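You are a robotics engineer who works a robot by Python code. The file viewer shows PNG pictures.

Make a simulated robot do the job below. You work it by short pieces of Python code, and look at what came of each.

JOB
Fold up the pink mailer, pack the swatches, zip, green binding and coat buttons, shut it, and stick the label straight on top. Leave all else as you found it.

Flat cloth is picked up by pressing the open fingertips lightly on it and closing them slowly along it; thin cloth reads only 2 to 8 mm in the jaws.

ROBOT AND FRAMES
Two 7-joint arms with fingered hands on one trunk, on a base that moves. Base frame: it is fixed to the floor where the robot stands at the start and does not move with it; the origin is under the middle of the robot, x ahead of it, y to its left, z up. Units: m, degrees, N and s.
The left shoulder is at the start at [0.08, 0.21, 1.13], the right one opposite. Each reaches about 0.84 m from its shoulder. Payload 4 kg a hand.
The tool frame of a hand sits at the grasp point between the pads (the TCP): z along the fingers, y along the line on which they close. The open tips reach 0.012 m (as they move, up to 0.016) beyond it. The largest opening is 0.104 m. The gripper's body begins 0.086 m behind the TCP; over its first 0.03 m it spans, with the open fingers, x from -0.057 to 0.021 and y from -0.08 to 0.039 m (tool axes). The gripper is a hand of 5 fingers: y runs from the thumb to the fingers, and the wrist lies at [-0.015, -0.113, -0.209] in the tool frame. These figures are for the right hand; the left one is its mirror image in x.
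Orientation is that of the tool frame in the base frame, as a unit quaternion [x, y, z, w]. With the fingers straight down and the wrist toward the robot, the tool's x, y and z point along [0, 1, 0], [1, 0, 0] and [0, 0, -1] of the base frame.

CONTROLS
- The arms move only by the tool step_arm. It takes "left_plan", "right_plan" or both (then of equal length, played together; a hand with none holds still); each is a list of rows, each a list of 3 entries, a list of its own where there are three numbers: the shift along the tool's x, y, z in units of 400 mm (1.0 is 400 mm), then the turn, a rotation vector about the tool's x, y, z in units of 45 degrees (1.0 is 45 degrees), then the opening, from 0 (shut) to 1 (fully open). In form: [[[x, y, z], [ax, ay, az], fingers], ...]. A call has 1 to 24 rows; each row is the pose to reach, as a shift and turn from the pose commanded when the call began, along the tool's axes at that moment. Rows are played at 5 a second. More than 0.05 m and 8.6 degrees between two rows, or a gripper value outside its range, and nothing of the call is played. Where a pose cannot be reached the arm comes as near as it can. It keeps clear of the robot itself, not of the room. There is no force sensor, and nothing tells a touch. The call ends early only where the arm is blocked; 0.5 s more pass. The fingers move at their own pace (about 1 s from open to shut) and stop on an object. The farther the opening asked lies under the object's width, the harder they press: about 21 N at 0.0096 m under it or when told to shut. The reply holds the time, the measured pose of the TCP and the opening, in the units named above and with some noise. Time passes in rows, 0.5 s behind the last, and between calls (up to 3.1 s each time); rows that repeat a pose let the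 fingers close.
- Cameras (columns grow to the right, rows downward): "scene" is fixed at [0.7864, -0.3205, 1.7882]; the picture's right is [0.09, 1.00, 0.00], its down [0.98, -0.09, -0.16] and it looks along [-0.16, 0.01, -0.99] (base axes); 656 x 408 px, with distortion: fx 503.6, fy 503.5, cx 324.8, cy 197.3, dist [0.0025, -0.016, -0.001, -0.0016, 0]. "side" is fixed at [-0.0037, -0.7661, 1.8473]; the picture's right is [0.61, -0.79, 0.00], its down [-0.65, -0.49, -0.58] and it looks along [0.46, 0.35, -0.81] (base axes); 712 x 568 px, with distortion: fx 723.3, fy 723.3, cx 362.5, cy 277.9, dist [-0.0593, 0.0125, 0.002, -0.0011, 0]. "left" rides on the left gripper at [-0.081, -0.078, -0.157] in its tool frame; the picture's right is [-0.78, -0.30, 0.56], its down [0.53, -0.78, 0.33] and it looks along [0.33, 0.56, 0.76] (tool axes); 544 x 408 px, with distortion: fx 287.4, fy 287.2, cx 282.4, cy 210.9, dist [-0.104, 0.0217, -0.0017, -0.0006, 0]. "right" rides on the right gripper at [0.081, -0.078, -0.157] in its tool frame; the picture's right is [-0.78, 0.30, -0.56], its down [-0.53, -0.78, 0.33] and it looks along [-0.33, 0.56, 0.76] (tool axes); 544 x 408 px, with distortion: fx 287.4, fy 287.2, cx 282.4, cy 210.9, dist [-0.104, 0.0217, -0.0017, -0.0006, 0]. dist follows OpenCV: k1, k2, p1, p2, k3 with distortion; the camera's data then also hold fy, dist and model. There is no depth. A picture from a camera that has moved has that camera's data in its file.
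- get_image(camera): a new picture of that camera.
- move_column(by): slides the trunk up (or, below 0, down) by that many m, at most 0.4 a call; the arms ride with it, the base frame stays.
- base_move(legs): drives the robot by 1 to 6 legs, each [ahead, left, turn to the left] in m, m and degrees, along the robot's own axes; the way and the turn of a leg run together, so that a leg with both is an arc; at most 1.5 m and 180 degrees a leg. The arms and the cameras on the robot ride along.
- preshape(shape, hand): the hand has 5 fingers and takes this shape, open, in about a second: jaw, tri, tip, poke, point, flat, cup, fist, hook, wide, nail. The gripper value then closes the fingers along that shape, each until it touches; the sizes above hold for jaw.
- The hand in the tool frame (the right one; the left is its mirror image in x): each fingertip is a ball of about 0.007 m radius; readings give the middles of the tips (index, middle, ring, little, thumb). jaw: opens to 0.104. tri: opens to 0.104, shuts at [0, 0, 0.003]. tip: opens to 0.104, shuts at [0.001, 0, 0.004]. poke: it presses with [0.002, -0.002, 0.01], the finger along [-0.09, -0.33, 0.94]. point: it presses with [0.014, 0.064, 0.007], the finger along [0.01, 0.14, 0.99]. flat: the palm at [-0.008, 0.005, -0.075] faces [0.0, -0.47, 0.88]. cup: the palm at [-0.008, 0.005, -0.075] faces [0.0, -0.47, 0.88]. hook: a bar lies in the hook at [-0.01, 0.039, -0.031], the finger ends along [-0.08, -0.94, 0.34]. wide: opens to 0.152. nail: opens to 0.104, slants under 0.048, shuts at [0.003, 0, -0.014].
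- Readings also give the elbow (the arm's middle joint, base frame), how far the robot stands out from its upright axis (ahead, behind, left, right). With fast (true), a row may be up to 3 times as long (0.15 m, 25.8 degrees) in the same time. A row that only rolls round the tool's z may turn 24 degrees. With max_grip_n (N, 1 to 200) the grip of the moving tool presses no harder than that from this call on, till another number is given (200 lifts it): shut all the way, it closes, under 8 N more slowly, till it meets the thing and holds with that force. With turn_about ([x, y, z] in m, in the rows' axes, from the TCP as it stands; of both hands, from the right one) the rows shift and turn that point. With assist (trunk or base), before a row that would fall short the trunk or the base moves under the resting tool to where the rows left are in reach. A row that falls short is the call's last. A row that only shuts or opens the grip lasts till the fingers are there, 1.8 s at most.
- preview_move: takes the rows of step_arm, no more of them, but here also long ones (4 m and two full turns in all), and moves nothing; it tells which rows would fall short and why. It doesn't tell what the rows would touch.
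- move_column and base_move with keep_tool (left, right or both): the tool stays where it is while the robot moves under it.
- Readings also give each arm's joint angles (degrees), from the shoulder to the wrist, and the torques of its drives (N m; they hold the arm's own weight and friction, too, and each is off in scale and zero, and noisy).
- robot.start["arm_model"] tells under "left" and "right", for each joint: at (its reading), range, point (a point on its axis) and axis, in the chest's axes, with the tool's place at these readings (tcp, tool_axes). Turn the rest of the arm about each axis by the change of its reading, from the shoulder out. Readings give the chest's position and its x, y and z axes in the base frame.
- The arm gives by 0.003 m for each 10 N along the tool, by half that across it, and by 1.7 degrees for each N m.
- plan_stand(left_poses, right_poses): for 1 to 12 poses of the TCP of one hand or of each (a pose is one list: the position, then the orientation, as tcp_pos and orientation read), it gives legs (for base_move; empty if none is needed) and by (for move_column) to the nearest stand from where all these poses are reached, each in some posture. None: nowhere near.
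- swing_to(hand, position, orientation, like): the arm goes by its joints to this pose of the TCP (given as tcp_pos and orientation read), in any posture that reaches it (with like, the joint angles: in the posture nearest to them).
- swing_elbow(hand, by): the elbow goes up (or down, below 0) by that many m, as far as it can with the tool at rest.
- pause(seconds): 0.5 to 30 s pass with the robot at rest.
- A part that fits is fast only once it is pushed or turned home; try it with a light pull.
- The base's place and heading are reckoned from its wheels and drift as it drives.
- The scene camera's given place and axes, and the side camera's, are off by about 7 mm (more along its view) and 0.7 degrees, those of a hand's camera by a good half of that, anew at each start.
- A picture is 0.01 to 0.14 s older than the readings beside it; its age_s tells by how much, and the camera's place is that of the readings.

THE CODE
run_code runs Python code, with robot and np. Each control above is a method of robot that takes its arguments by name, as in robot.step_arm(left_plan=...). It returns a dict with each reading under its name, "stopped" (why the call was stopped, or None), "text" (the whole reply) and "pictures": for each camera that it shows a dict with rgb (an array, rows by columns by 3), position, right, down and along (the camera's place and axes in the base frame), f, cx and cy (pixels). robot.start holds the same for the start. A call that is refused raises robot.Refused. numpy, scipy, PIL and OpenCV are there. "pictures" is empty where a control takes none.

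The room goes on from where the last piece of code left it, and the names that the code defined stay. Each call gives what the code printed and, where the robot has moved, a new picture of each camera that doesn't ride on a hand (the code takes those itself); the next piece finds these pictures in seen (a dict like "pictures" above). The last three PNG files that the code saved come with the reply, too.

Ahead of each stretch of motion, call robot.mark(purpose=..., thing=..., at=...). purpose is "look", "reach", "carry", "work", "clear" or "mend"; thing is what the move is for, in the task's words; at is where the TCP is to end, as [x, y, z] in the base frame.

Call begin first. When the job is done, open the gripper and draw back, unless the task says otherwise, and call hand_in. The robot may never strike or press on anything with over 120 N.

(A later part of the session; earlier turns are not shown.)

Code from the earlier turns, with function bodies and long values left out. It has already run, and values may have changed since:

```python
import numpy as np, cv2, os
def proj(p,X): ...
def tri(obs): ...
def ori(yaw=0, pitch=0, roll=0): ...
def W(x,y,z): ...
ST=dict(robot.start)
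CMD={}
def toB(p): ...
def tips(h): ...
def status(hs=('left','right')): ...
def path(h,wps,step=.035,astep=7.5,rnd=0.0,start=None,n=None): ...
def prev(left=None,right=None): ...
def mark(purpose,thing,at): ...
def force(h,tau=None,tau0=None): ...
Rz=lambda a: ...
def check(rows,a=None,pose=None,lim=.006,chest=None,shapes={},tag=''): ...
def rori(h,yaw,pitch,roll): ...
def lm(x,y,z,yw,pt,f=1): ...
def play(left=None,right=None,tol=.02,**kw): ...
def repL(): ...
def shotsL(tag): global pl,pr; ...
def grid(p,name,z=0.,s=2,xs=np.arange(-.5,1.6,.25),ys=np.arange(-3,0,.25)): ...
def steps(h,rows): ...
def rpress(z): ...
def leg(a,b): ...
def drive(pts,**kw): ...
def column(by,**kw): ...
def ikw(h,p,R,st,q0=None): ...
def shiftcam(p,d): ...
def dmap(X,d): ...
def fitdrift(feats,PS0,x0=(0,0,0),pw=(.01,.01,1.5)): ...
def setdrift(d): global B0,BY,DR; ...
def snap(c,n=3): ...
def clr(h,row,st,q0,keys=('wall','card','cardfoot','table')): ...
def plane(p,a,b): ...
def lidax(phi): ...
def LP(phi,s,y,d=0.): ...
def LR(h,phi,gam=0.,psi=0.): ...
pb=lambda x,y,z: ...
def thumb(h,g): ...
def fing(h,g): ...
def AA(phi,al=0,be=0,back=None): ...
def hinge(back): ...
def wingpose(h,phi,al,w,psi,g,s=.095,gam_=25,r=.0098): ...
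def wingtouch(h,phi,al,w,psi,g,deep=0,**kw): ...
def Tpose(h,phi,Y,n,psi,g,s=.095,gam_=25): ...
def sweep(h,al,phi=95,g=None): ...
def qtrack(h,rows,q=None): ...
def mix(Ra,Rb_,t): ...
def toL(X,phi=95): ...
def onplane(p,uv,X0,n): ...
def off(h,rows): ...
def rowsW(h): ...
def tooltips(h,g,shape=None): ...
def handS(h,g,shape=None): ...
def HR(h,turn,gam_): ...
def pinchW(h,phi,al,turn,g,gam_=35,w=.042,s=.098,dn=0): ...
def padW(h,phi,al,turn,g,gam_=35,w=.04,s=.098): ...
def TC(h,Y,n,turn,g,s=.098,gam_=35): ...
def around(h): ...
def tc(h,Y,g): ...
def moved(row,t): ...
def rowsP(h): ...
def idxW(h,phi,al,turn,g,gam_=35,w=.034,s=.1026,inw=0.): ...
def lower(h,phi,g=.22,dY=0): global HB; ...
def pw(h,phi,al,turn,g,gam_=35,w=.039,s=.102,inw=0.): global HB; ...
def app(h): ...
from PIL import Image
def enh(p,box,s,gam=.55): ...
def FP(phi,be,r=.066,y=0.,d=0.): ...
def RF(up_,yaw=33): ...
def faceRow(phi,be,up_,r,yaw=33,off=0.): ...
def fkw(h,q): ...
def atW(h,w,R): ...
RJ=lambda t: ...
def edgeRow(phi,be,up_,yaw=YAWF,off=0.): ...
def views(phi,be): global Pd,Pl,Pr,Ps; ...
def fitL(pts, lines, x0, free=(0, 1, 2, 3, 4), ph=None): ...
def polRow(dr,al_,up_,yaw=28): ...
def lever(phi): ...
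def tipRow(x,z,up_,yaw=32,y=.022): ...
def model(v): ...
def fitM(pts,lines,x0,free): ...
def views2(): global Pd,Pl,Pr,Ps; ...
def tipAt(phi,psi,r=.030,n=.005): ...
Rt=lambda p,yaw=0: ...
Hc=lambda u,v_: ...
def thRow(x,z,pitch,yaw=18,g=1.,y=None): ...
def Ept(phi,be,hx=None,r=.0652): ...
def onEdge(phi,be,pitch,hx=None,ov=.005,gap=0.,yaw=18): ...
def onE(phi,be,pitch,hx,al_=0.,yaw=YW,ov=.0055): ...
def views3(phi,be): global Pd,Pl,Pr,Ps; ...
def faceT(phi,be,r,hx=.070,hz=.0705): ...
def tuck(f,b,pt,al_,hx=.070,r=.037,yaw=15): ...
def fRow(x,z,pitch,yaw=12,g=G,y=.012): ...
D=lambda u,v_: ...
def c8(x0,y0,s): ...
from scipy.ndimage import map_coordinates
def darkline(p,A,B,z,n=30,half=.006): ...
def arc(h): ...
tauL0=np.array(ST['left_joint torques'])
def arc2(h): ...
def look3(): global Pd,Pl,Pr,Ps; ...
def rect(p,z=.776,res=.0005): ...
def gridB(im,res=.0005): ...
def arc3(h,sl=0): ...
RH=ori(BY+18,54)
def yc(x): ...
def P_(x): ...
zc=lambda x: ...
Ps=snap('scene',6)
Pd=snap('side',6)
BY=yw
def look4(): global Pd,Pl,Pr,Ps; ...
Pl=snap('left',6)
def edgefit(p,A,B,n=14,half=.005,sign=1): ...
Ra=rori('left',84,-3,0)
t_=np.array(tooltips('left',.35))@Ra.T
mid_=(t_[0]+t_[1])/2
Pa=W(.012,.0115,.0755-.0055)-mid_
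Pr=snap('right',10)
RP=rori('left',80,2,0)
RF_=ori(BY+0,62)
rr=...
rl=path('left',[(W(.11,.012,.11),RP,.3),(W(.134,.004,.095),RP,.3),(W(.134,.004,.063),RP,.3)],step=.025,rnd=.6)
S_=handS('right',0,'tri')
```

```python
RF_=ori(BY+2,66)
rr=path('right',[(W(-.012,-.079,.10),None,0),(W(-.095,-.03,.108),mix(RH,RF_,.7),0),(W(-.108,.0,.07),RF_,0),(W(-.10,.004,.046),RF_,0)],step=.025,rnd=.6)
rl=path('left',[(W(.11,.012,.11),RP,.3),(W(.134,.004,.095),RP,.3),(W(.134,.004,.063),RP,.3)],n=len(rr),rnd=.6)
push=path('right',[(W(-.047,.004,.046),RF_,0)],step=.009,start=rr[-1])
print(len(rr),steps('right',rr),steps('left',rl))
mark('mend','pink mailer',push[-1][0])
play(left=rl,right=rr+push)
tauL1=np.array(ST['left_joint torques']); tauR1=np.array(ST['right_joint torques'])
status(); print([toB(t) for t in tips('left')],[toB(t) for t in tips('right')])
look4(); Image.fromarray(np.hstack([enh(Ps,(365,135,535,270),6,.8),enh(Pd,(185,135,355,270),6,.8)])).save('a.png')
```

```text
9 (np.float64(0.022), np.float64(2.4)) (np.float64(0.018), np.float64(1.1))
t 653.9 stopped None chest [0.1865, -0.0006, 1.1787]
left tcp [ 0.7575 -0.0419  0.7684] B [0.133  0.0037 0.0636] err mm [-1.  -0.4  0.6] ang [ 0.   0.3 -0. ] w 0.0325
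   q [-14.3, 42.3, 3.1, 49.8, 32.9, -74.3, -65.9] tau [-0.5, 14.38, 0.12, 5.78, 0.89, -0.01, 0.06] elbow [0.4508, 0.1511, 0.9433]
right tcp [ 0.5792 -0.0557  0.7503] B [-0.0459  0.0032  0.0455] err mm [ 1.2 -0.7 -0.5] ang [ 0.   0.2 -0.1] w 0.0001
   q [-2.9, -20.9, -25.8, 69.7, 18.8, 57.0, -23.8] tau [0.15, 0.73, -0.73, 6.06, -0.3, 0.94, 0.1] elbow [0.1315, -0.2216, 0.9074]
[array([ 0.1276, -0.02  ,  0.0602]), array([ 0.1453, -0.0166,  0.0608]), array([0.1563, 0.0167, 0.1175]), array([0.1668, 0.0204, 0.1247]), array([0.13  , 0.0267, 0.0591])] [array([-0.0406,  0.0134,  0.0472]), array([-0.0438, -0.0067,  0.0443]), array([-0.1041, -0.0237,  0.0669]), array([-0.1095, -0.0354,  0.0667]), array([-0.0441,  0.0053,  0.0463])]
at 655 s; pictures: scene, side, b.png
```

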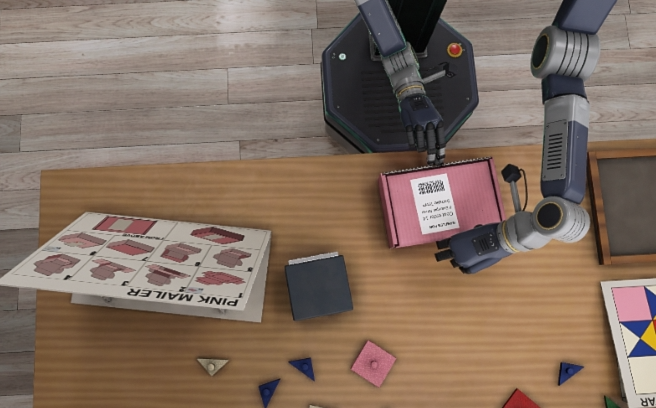

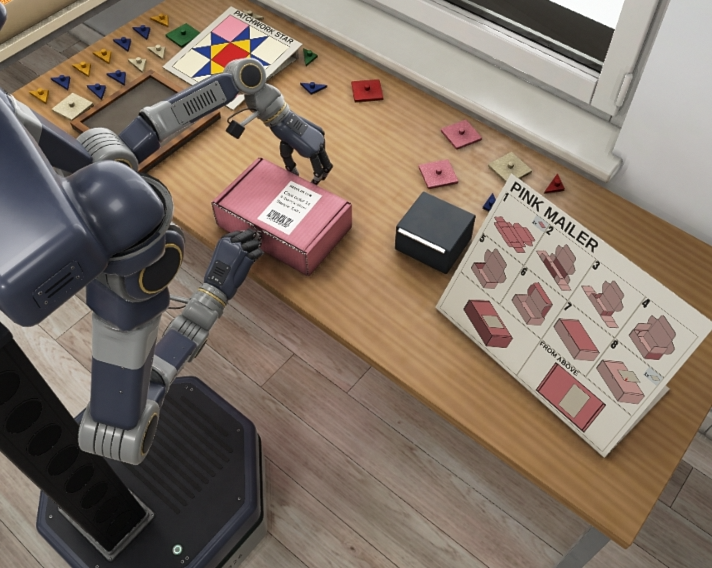

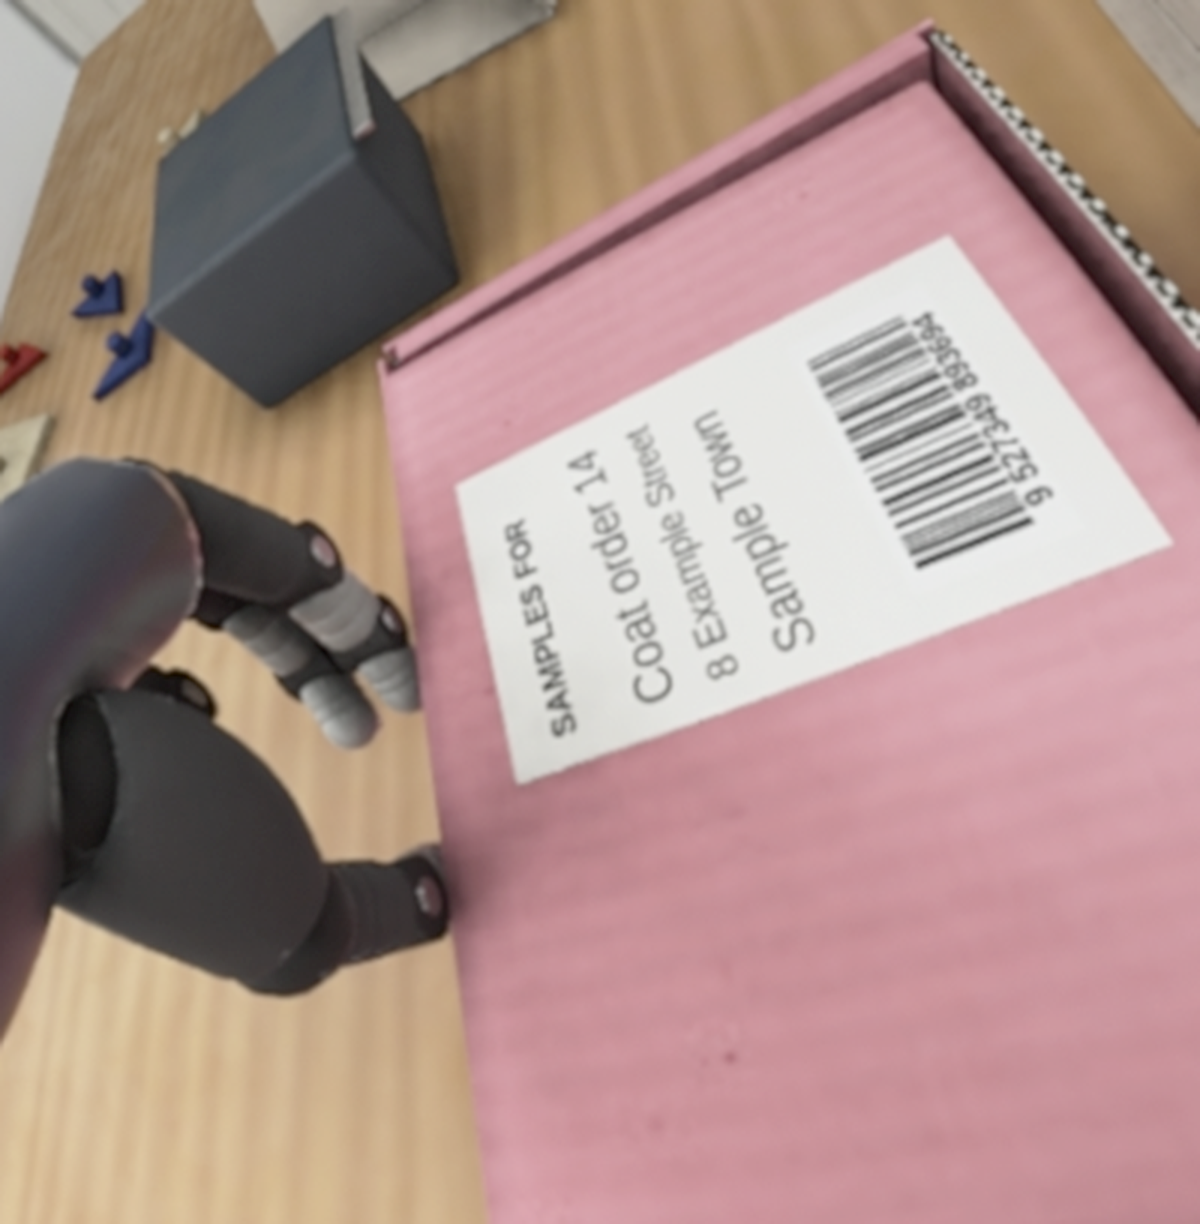

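```python
PsA,PlA=Ps,Pl
push=path('right',[(W(-.039,.004,.046),RF_,0)],step=.003)
mark('mend','pink mailer',push[-1][0])
play(right=push)
status(); print(force('left',tau0=tauL1),force('right',tau0=tauR1))
Ps=snap('scene',6); Pd=snap('side',4); Pl=snap('left',3)
Image.fromarray(np.hstack([enh(PsA,(370,145,515,260),6,.8),enh(Ps,(370,145,515,260),6,.8)])).save('a.png')
Image.fromarray(enh(Pl,(144,0,544,408),3,.7)).save('b.png')
Image.fromarray(enh(Pd,(200,145,365,285),7,.8)).save('c.png')
```

```text
t 655.9 stopped None chest [0.1864, -0.0006, 1.1787]
left tcp [ 0.7591 -0.0425  0.7681] B [0.1345 0.0029 0.0633] err mm [ 0.6 -1.   0.3] ang [ 0.1  0.2 -0. ] w 0.032
   q [-14.3, 42.5, 3.1, 49.5, 33.0, -74.2, -66.0] tau [-1.47, 12.77, -0.2, 5.33, 1.07, -0.63, 0.19] elbow [0.4513, 0.1517, 0.9456]
right tcp [ 0.5852 -0.0535  0.7516] B [-0.0397  0.0049  0.0468] err mm [-0.8  0.9  0.8] ang [ 0.  -0.   0.1] w 0.0001
   q [-2.6, -19.9, -26.0, 69.3, 19.1, 56.5, -23.8] tau [0.86, 2.19, 0.09, 6.16, -0.11, 0.76, -0.02] elbow [0.1347, -0.2204, 0.9028]
[3.1332 0.4497 0.449 ] [-4.2543  0.0297  1.1369]
at 664 s; pictures: scene, side, a.png, b.png, c.png
```

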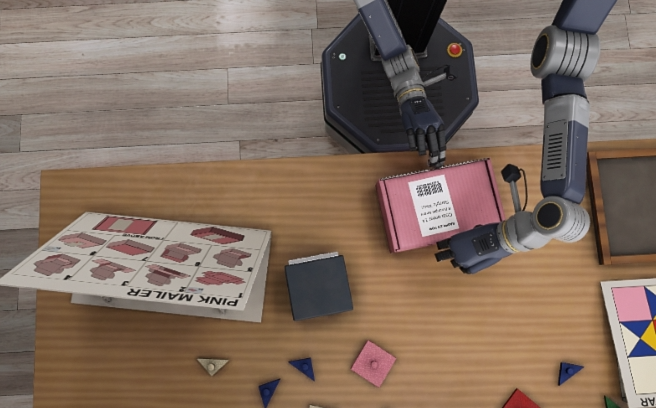

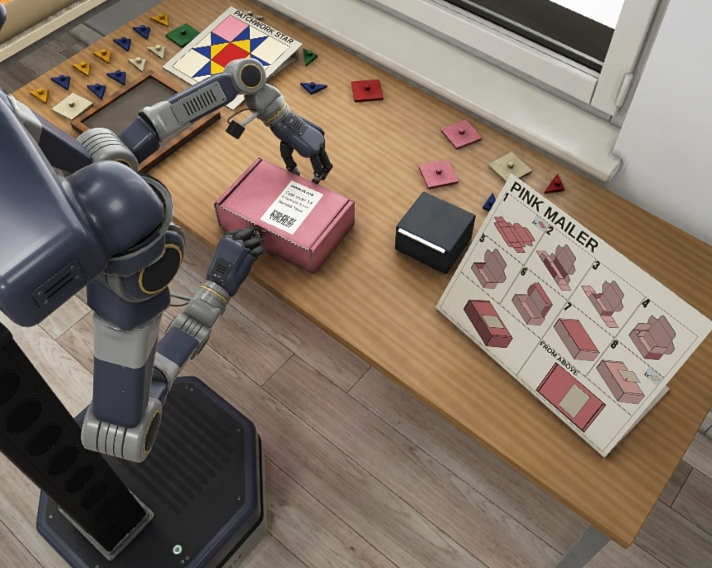

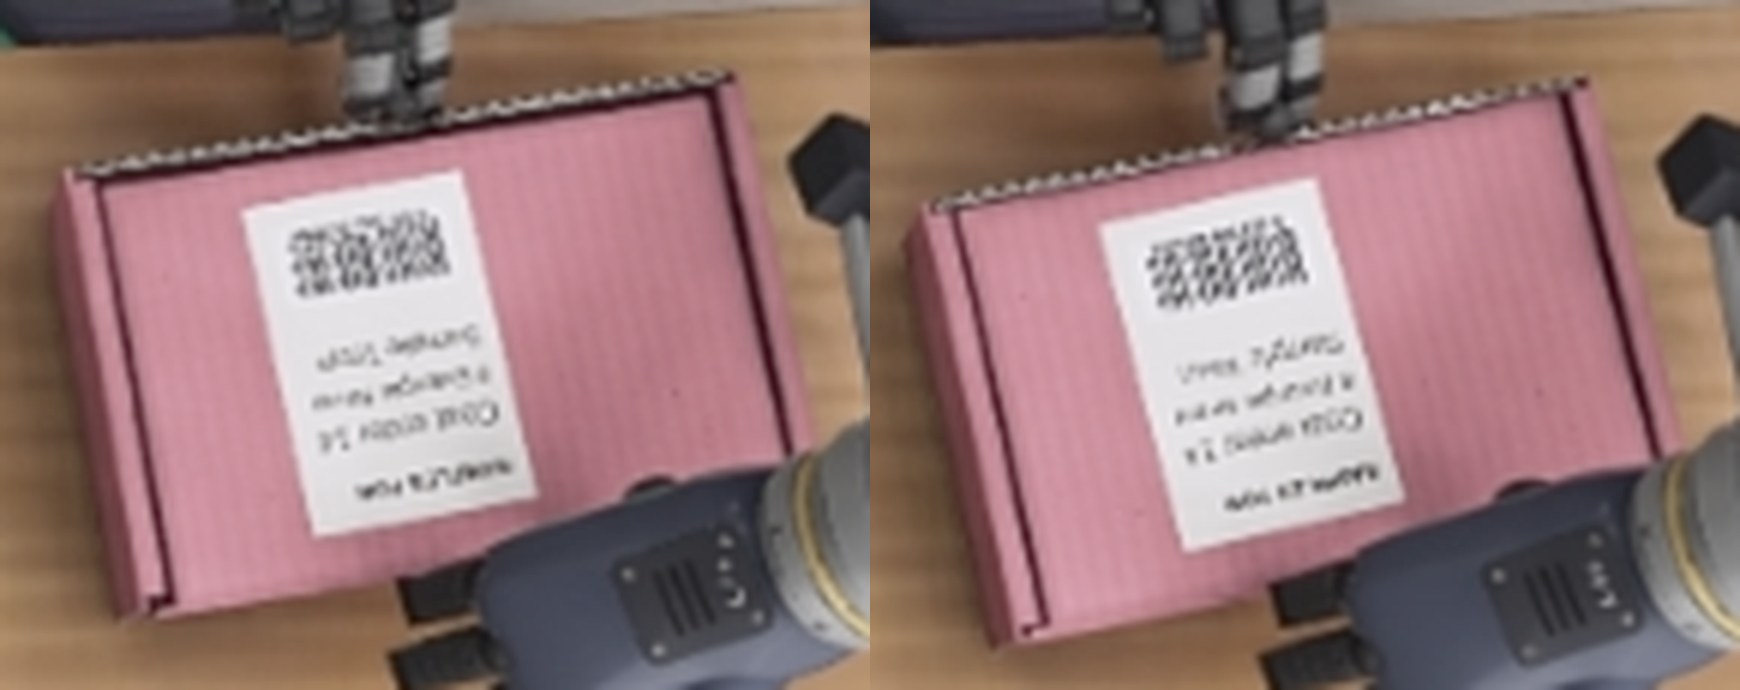

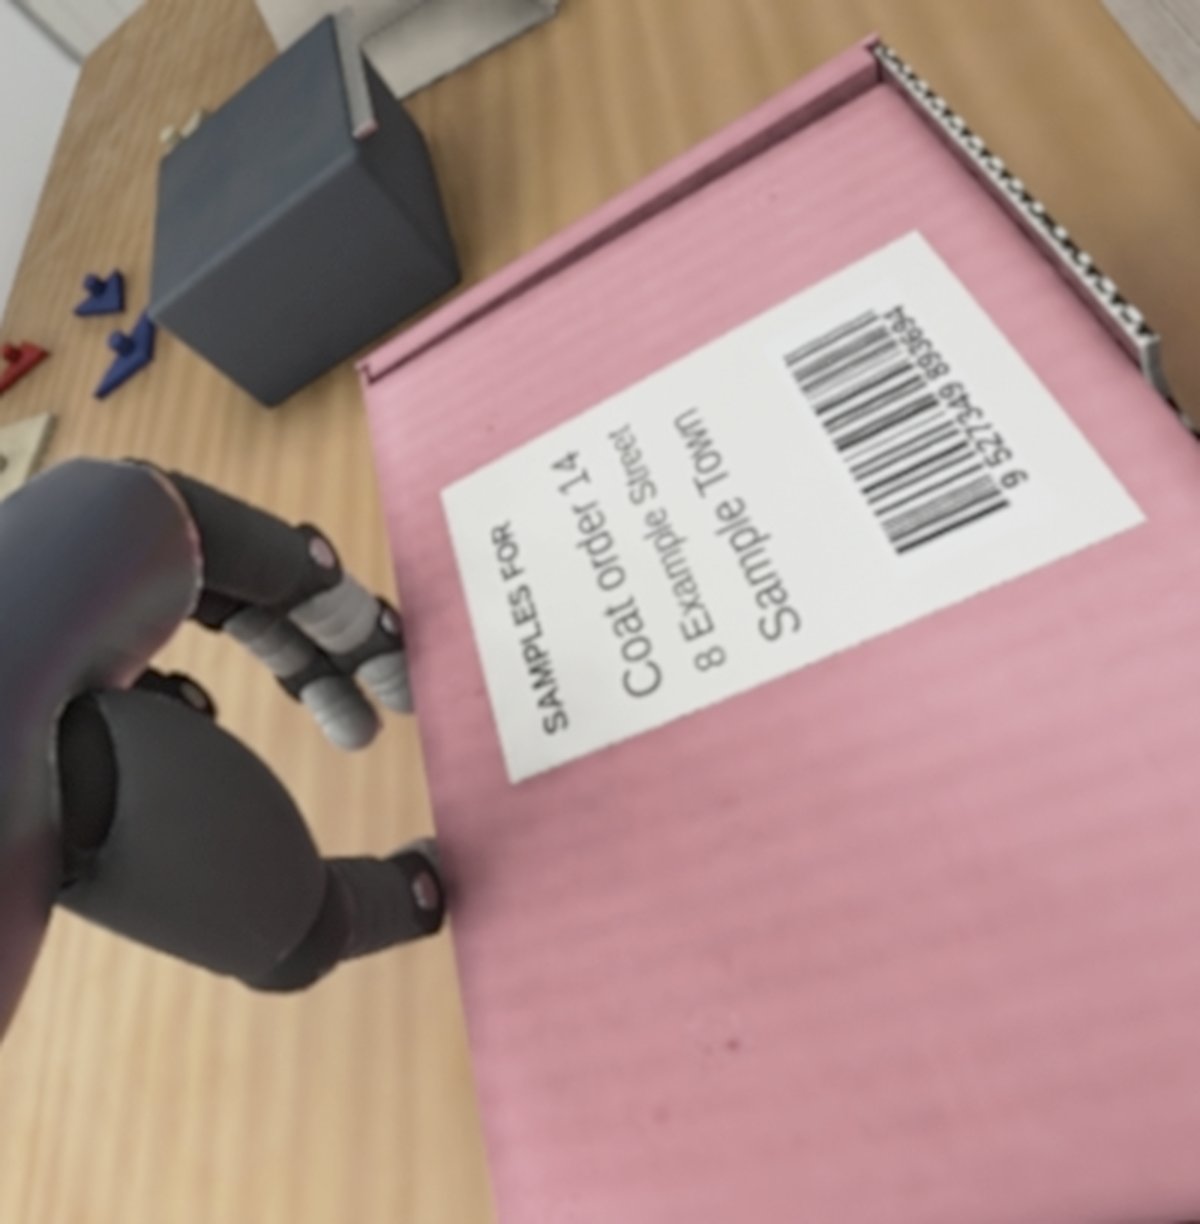

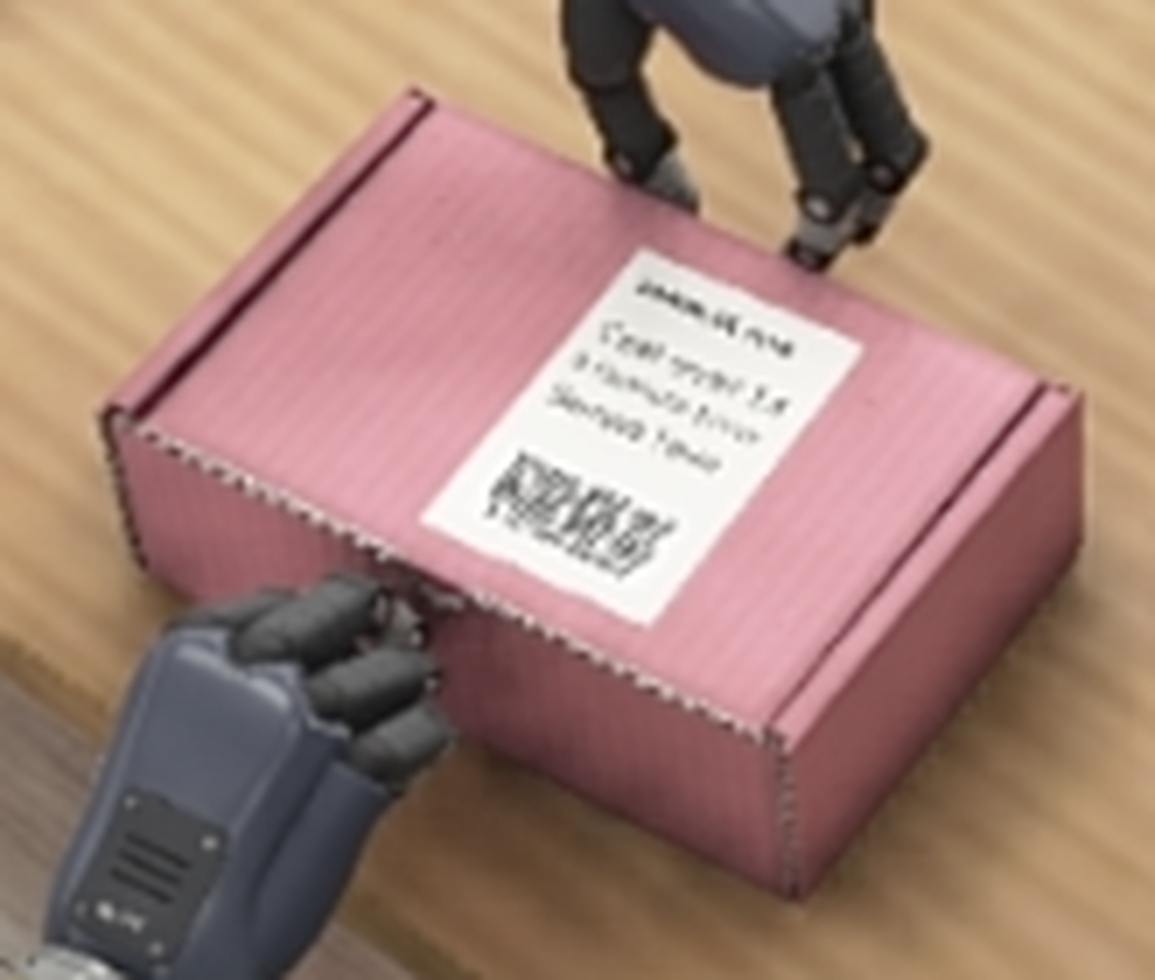

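```python
s6=c8(370-145,145,6); d7=c8(200,145,7)
Q={}
for k,o in {'labFR':[(Ps,s6(1098,222)),(Pd,d7(648,626))],'labFL':[(Ps,s6(1314,178)),(Pd,d7(419,519))],'labRR':[(Ps,s6(1185,552)),(Pd,d7(865,348))],'labRL':[(Ps,s6(1407,501)),(Pd,d7(642,247))],'gapFR':[(Ps,s6(957,212)),(Pd,d7(767,735))],'gapRR':[(Ps,s6(1043,622)),(Pd,d7(1042,388))],'gapFL':[(Ps,s6(1563,97)),(Pd,d7(134,418))]}.items():
    Q[k],res=tri(o); print(k,Q[k],res)
e=Q['gapRR']-Q['gapFR']; e2=Q['gapFL']-Q['gapFR']; y1=np.degrees(np.arctan2(e[1],e[0])); y2=np.degrees(np.arctan2(-e2[0],e2[1])); print(y1,y2)
BY=(y1+2*y2)/3; c=(Q['gapRR']+Q['gapFL'])/2; B0=np.array([c[0],c[1],.7048]); print(B0,BY)
for k in Q: print(k,toB(Q[k]).round(4))
ang=lambda a,b:np.degrees(np.arctan2(*(toB(Q[b])-toB(Q[a]))[1::-1]))
print('label yaw',ang('labFR','labRR'),ang('labFL','labRL'),ang('labFR','labFL')-90,ang('labRR','labRL')-90)
print(toB(CMD['left'][0]),toB(CMD['right'][0]))
```

```text
labFR [ 0.6211 -0.1223  0.7744] [array([-0.,  0.]), array([-0.1, -0.1])]
labFL [ 0.6135 -0.0463  0.7733] [array([ 0.1, -0.1]), array([ 0.1, -0. ])]
labRR [ 0.7356 -0.108   0.7757] [array([ 0.1, -0.1]), array([ 0.1, -0. ])]
labRL [ 0.7269 -0.0325  0.7773] [array([-0.,  0.]), array([-0.1, -0.1])]
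gapFR [ 0.6124 -0.1699  0.7716] [array([-0.3,  0.2]), array([-0.4, -0.1])]
gapRR [ 0.7536 -0.158   0.7758] [array([ 0.3, -0.2]), array([0.3, 0. ])]
gapFL [0.5942 0.0433 0.7727] [array([ 0.2, -0.2]), array([0.2, 0. ])]
4.828924603340939 4.878123412685263
[ 0.6739 -0.0573  0.7048] 4.861723809570488
labFR [-0.0581 -0.0603  0.0696]
labFL [-0.0593  0.0161  0.0685]
labRR [ 0.0572 -0.0558  0.0709]
labRL [0.055  0.0203 0.0725]
gapFR [-0.0708 -0.107   0.0668]
gapRR [ 0.0709 -0.107   0.071 ]
gapFL [-0.0709  0.107   0.0679]
label yaw 2.238404719556537 2.1067177177709273 0.8852982042012627 1.7039132598538203
[0.0857 0.0086 0.063 ] [-0.0873  0.0104  0.046 ]
at 664 s; pictures: none, as the robot has not moved
```

```python
R95=rori('left',95,2,0)
A_=W(.043,-.018,.077)
rl=path('left',[(W(.09,.007,.075),None,.33),(W(.087,.002,.10),mix(CMD['left'][1],R95,.4),.38),(W(.048,-.017,.101),R95,.38),(W(.043,-.018,.09),R95,.38)],step=.014,rnd=.6)
rl+=path('left',[(A_,R95,.38)],step=.0045,start=rl[-1])
print(len(rl),qtrack('left',rl)[-1])
mark('work','label',A_)
play(left=rl)
status(); print(force('left',tau0=tauL0),[toB(t) for t in tips('left')])
def look5():
    global Ps,Pd,Pl
    Ps=snap('scene',4); Pd=snap('side',4); Pl=snap('left',3)
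    Image.fromarray(enh(Pl,(144,0,544,408),3,.7)).save('b.png')
    Image.fromarray(np.hstack([enh(Ps,(370,140,520,270),6,.8),enh(Pd,(205,148,365,278),6,.8)])).save('c.png')
look5()
```

```text
10 [-17, 43, 0, 51, 37, -82, -73]
t 667.4 stopped None chest [0.1852, -0.0, 1.1792]
left tcp [ 0.7183 -0.0718  0.7869] B [ 0.043  -0.0182  0.0821] err mm [ 0.  -0.2  5.1] ang [ 0.1 -0.2  0.3] w 0.0395
   q [-16.9, 42.6, 0.6, 52.7, 36.5, -82.3, -72.0] tau [-0.6, 10.75, -0.38, 3.5, 0.17, 0.38, -0.06] elbow [0.4486, 0.143, 0.944]
right tcp [ 0.5851 -0.0538  0.7518] B [-0.0882  0.011   0.047 ] err mm [-0.9  0.6  1. ] ang [0.1 0.  0. ] w 0.0001
   q [-2.5, -19.6, -26.1, 69.1, 19.2, 56.4, -23.8] tau [0.36, 1.18, -1.12, 5.45, -0.17, 0.98, 0.07] elbow [0.1393, -0.2228, 0.9032]
[-2.1508  1.7948  6.569 ] [array([ 0.0318, -0.0438,  0.0788]), array([ 0.0498, -0.0459,  0.0787]), array([ 0.0679, -0.0111,  0.138 ]), array([ 0.0806, -0.0102,  0.1445]), array([0.0456, 0.0098, 0.0776])]
at 675 s; pictures: scene, side, b.png, c.png
```

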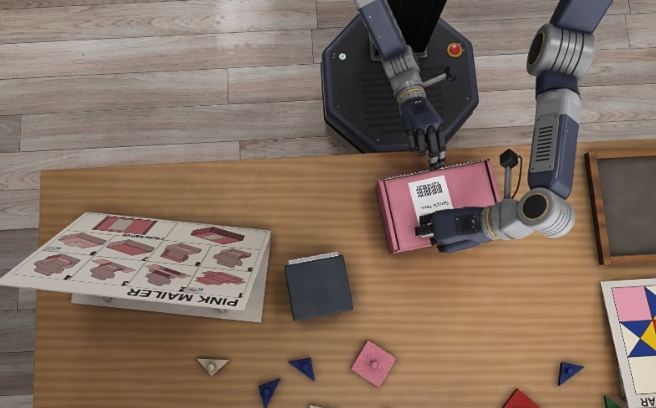

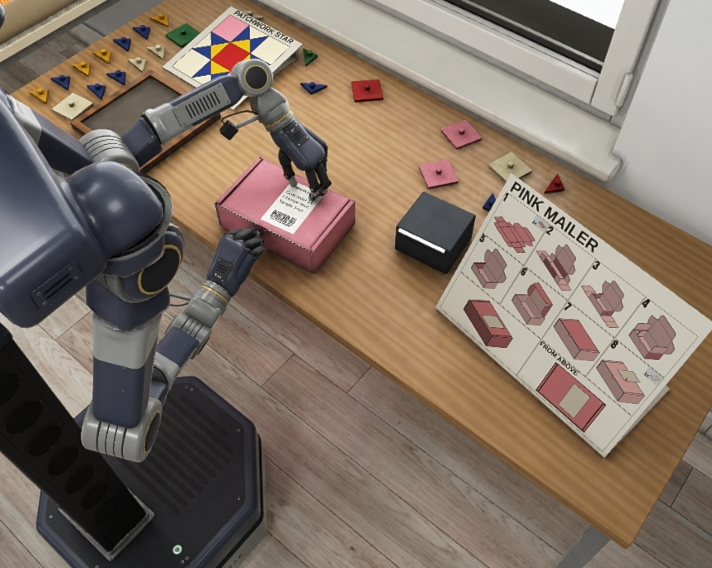

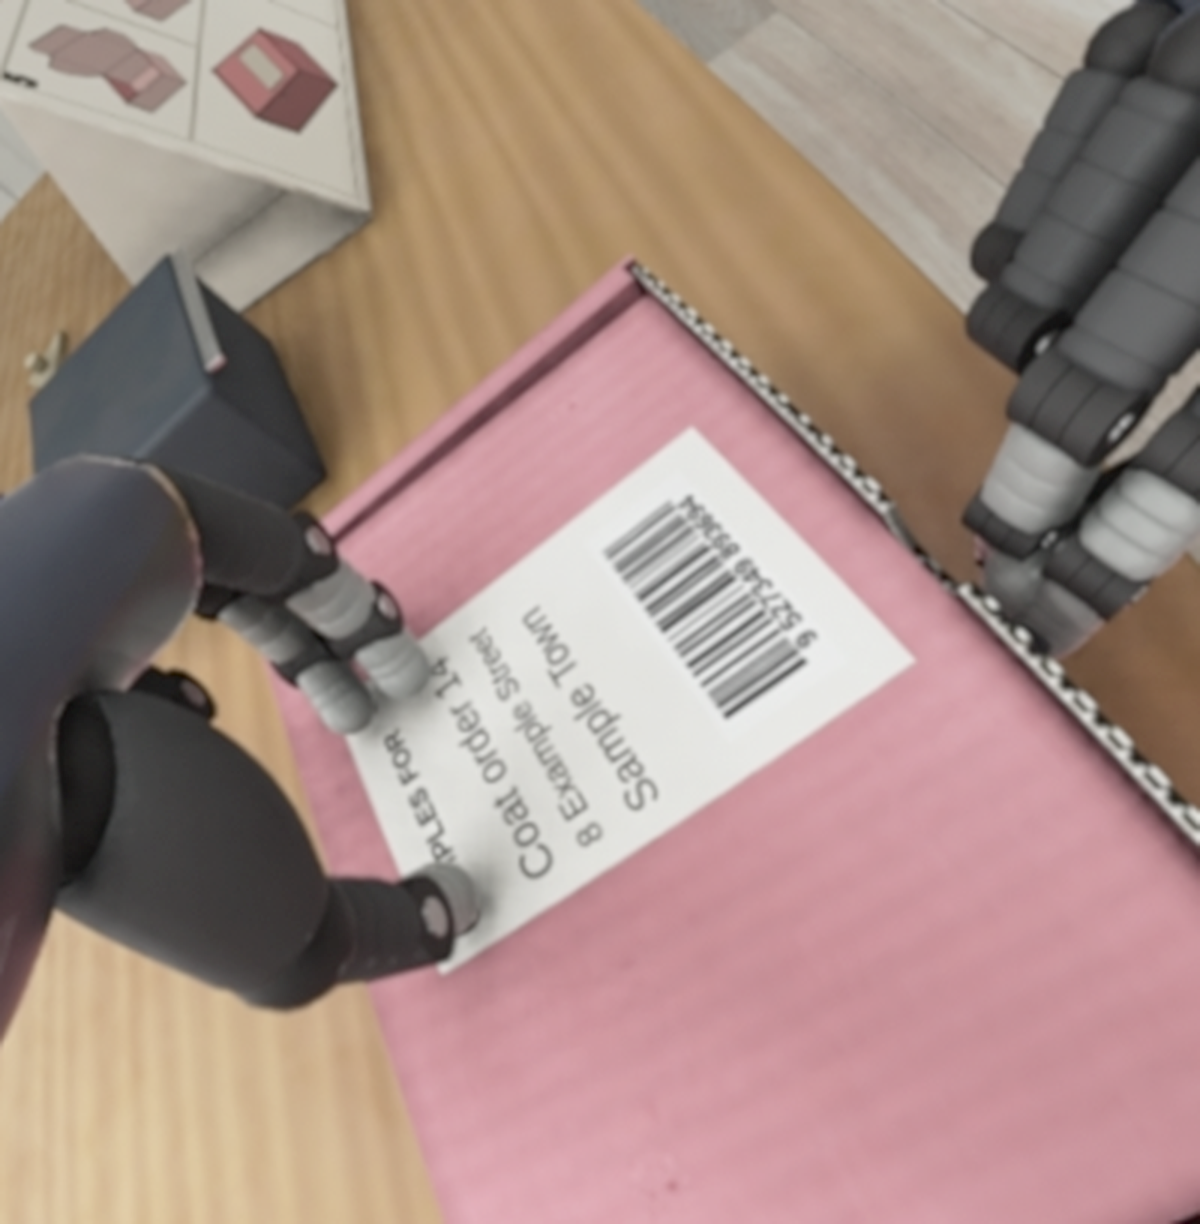

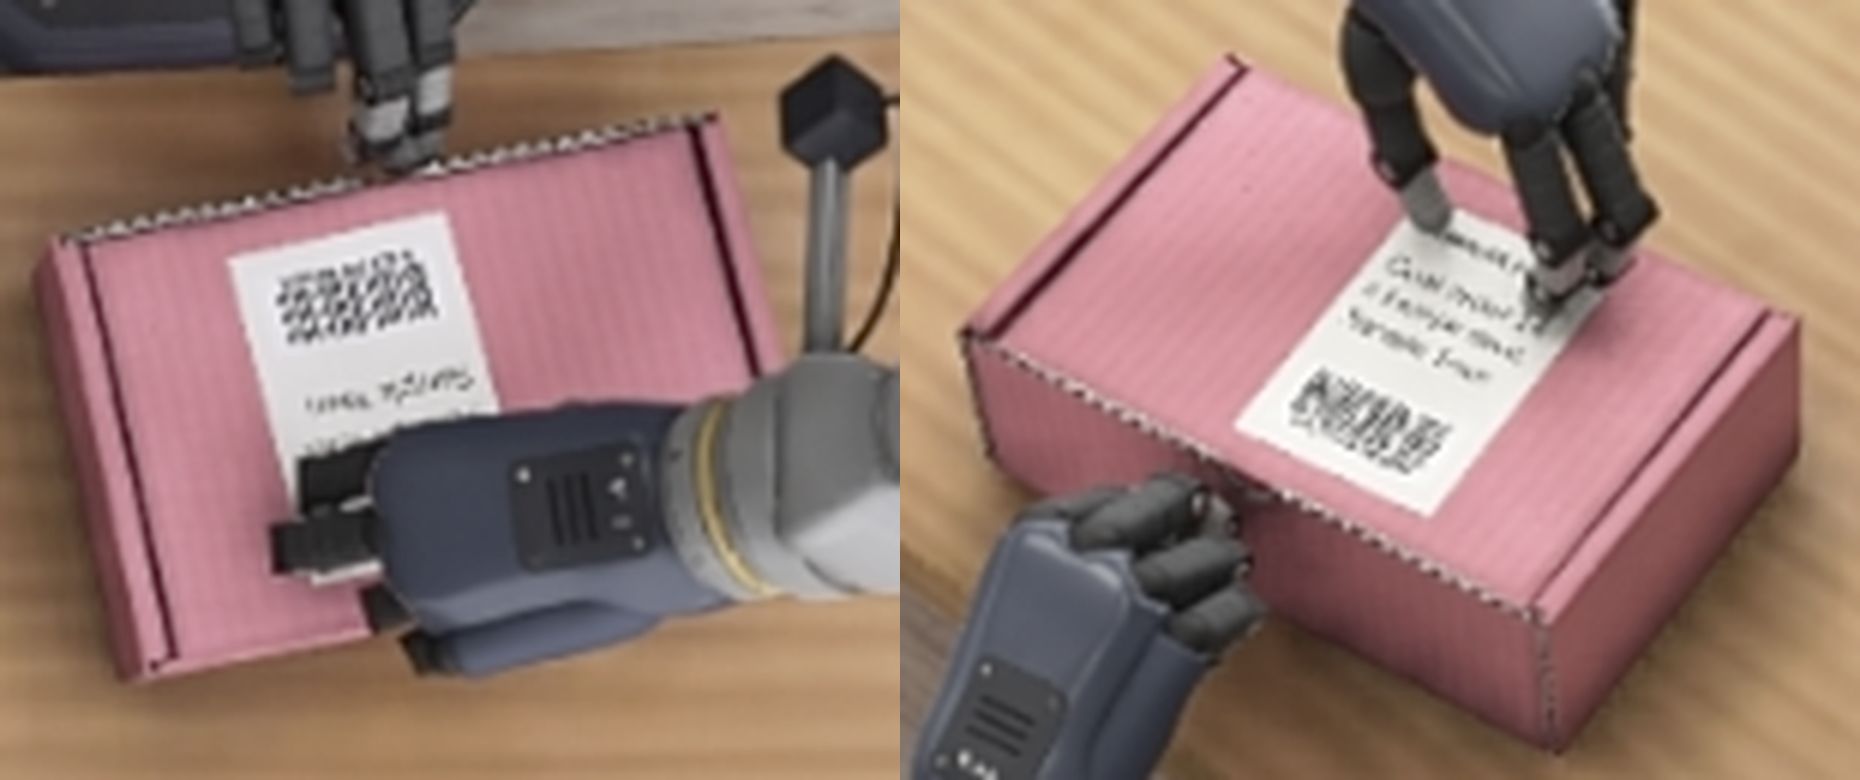

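```python
R86=rori('left',86,2,0)
zc=lambda x:.0735+(x+.046)*.038
yl=lambda x:-.0200+x*.036
up_=[W(.042,-.0185,.088),mix(R95,R86,.5),.06]
rl=[[W(.043,-.018,.084),R95,.38],up_,[W(.041,-.0185,.089),R86,.06],[W(.041,-.0185,.086),R86,.06],[W(.041,yl(.041),.081),R86,.06],[W(.04,yl(.04),zc(.04)),R86,.06]]
rl+=path('left',[(W(-.042,yl(-.042),zc(-.042)),R86,.06)],step=.009,start=rl[-1])
check({'left':rl[-1],'right':CMD['right']},lim=.02)
mark('work','label',rl[-1][0])
play(left=rl)
status(); print(force('left',tau0=tauL0),force('right',tau0=tauR1),[toB(t) for t in tips('left')]); look5()
```

```text
hands thumb-middle 27
t 679.1 stopped None chest [0.1857, -0.0002, 1.179]
left tcp [ 0.6345 -0.0839  0.7824] B [-0.0415 -0.0231  0.0776] err mm [ 0.6 -1.6  3.9] ang [-0.3 -0.3  0.3] w 0.0073
   q [-22.4, 24.5, -0.5, 79.1, 32.1, -80.3, -54.5] tau [-1.08, 6.11, -0.67, 2.59, 0.18, -0.76, 0.11] elbow [0.3693, 0.1611, 0.8995]
right tcp [ 0.5855 -0.0556  0.7514] B [-0.0879  0.0092  0.0466] err mm [-0.5 -1.2  0.6] ang [ 0.   0.2 -0.1] w 0.0001
   q [-2.5, -19.6, -26.1, 69.1, 19.2, 56.3, -23.8] tau [0.2, 0.77, -0.91, 5.79, -0.21, 0.98, 0.06] elbow [0.1393, -0.2228, 0.9032]
[ 3.803  -0.844   9.9866] [-0.3198 -0.2833  0.4503] [array([-0.0494, -0.034 ,  0.0735]), array([-0.0316, -0.0318,  0.0748]), array([-0.0169, -0.0121,  0.132 ]), array([-0.0062, -0.0098,  0.1388]), array([-0.0402, -0.0153,  0.0752])]
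at 686 s; pictures: scene, side, b.png, c.png
```

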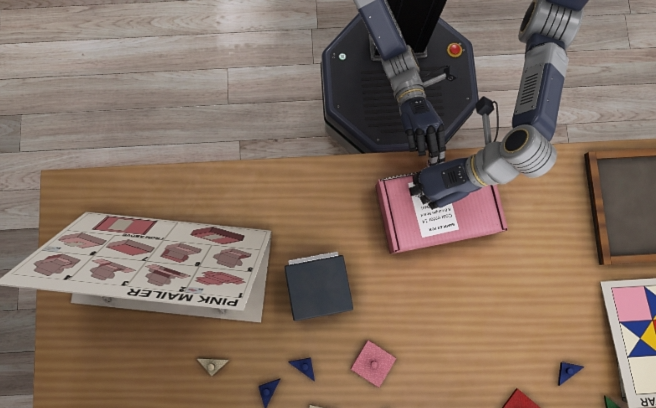

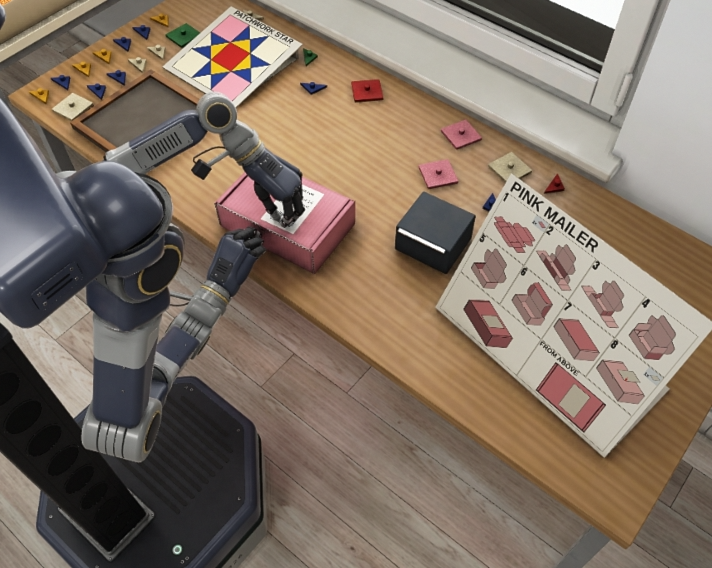

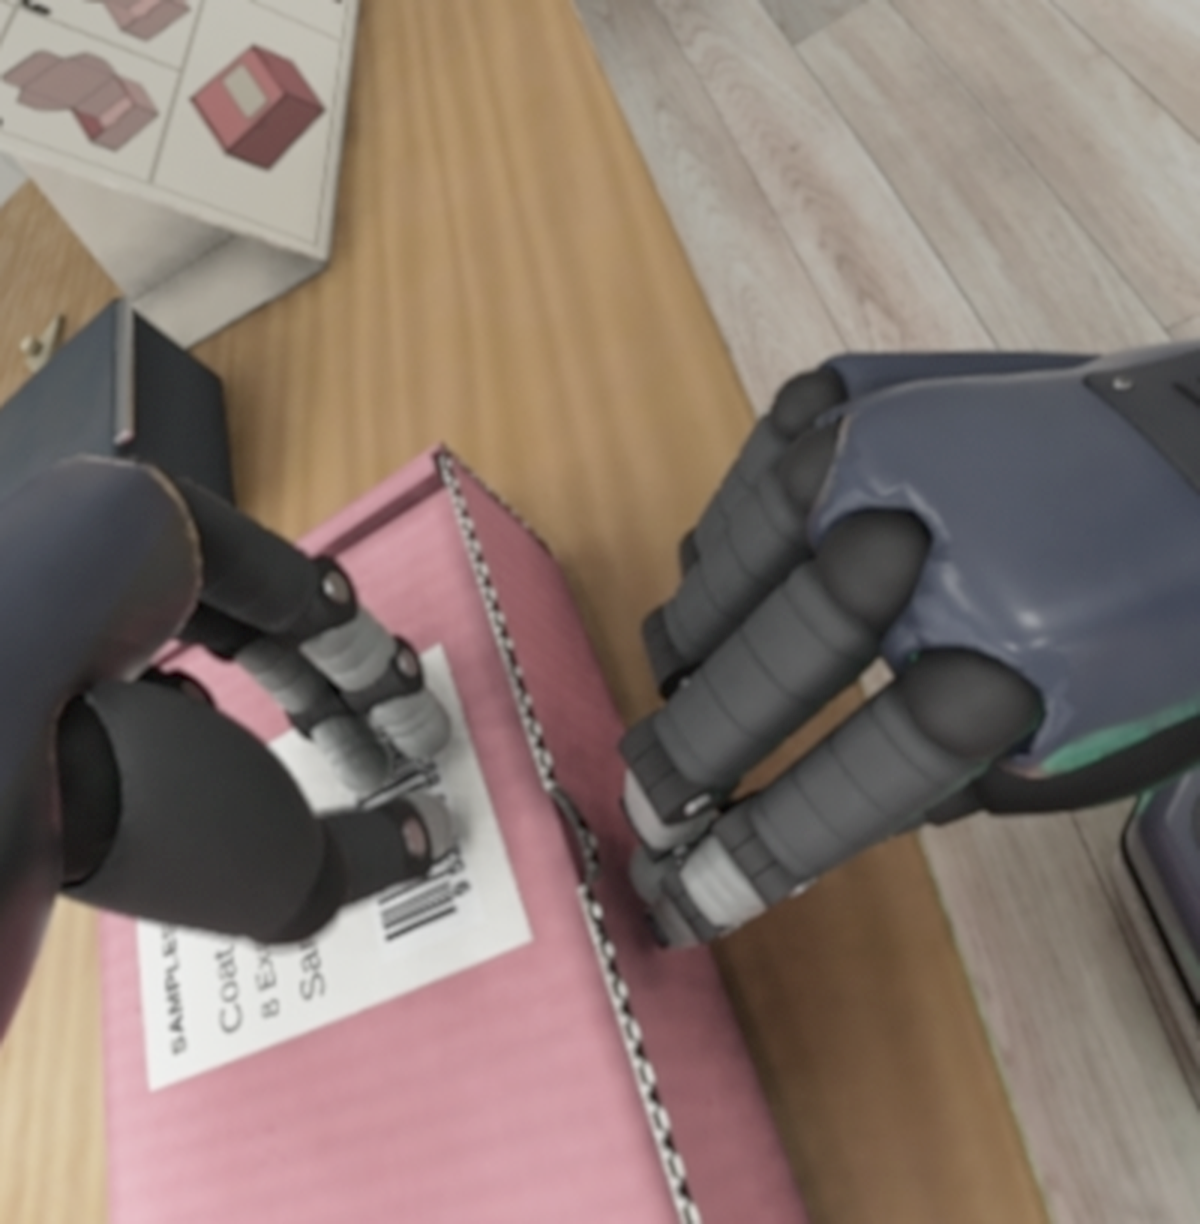

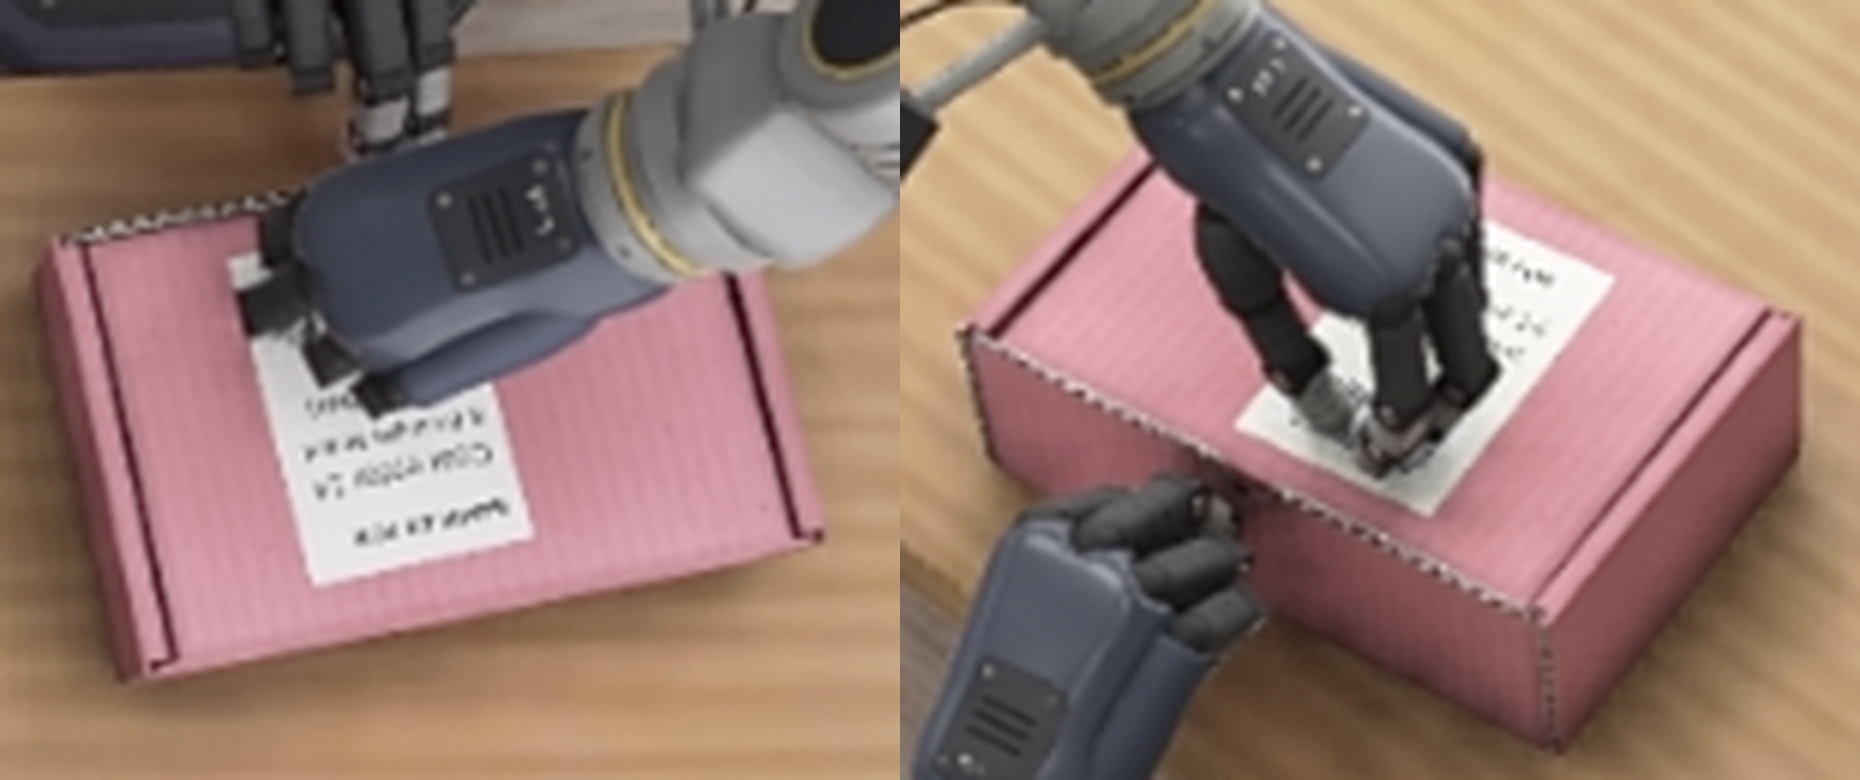

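```python
pl=toB(CMD['left'][0]); pr=toB(CMD['right'][0])
RLe=rori('left',70,15,0); RRe=ori(BY+12,55)
rl=path('left',[(W(pl[0],pl[1],.105),None,.06),(W(-.04,.03,.16),mix(CMD['left'][1],RLe,.4),.5),(W(-.03,.16,.23),RLe,1.)],step=.025,rnd=.7)
rr=path('right',[(W(-.115,pr[1],.052),None,0),(W(-.135,-.03,.11),mix(CMD['right'][1],RRe,.4),.3),(W(-.14,-.16,.21),RRe,1.)],step=.025,rnd=.7)
n=max(len(rl),len(rr)); print(len(rl),len(rr),qtrack('left',rl)[-1],qtrack('right',rr)[::2])
for i in (1,3,5): check({'left':rl[i],'right':rr[i]},lim=.02)
mark('clear','pink mailer',rr[-1][0])
play(left=rl,right=rr)
status()
Ps=snap('scene',6); Pd=snap('side',6); Pr=snap('right',4); Pl=snap('left',4)
Image.fromarray(np.hstack([enh(Ps,(370,140,520,270),6,.8),enh(Pd,(205,148,365,278),6,.8)])).save('a.png')
Image.fromarray(enh(Pr,(0,0,544,408),2,.7)).save('b.png')
Image.fromarray(enh(Pl,(0,0,544,408),2,.7)).save('c.png')
```

```text
11 11 [-2, 23, 16, 109, 47, -108, -52] [[-4, -24, -24, 73, 18, 57, -24], [-11, -33, -14, 87, 14, 47, -20], [-18, -39, -5, 100, 12, 38, -14], [-26, -45, 7, 109, 12, 32, -6], [-35, -51, 19, 115, 13, 27, 3], [-43, -59, 32, 120, 16, 24, 12]]
 hands indexTip-middle 56
 hands indexTip-indexTip 66
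 hands indexTip-indexTip 93
t 690.5 stopped None chest [0.1856, -0.0005, 1.1792]
left tcp [0.6272 0.1004 0.9341] B [-0.0331  0.1611  0.2293] err mm [-3.2  0.8 -0.7] ang [-0.3  0.2  0. ] w 0.097
   q [-2.6, 22.5, 17.4, 109.8, 47.1, -108.7, -51.9] tau [-0.4, 8.95, -0.49, 4.42, 0.82, 0.53, 0.09] elbow [0.3706, 0.1933, 0.8979]
right tcp [ 0.5469 -0.2266  0.9139] B [-0.1409 -0.1579  0.2091] err mm [-1.   2.  -0.9] ang [0.2 0.1 0.2] w 0.0964
   q [-42.2, -58.1, 31.3, 119.9, 13.6, 24.2, 13.8] tau [0.61, -3.44, 2.98, 6.14, 0.19, 1.13, 0.01] elbow [0.0472, -0.3759, 1.0357]
at 703 s; pictures: scene, side, a.png, b.png, c.png
```

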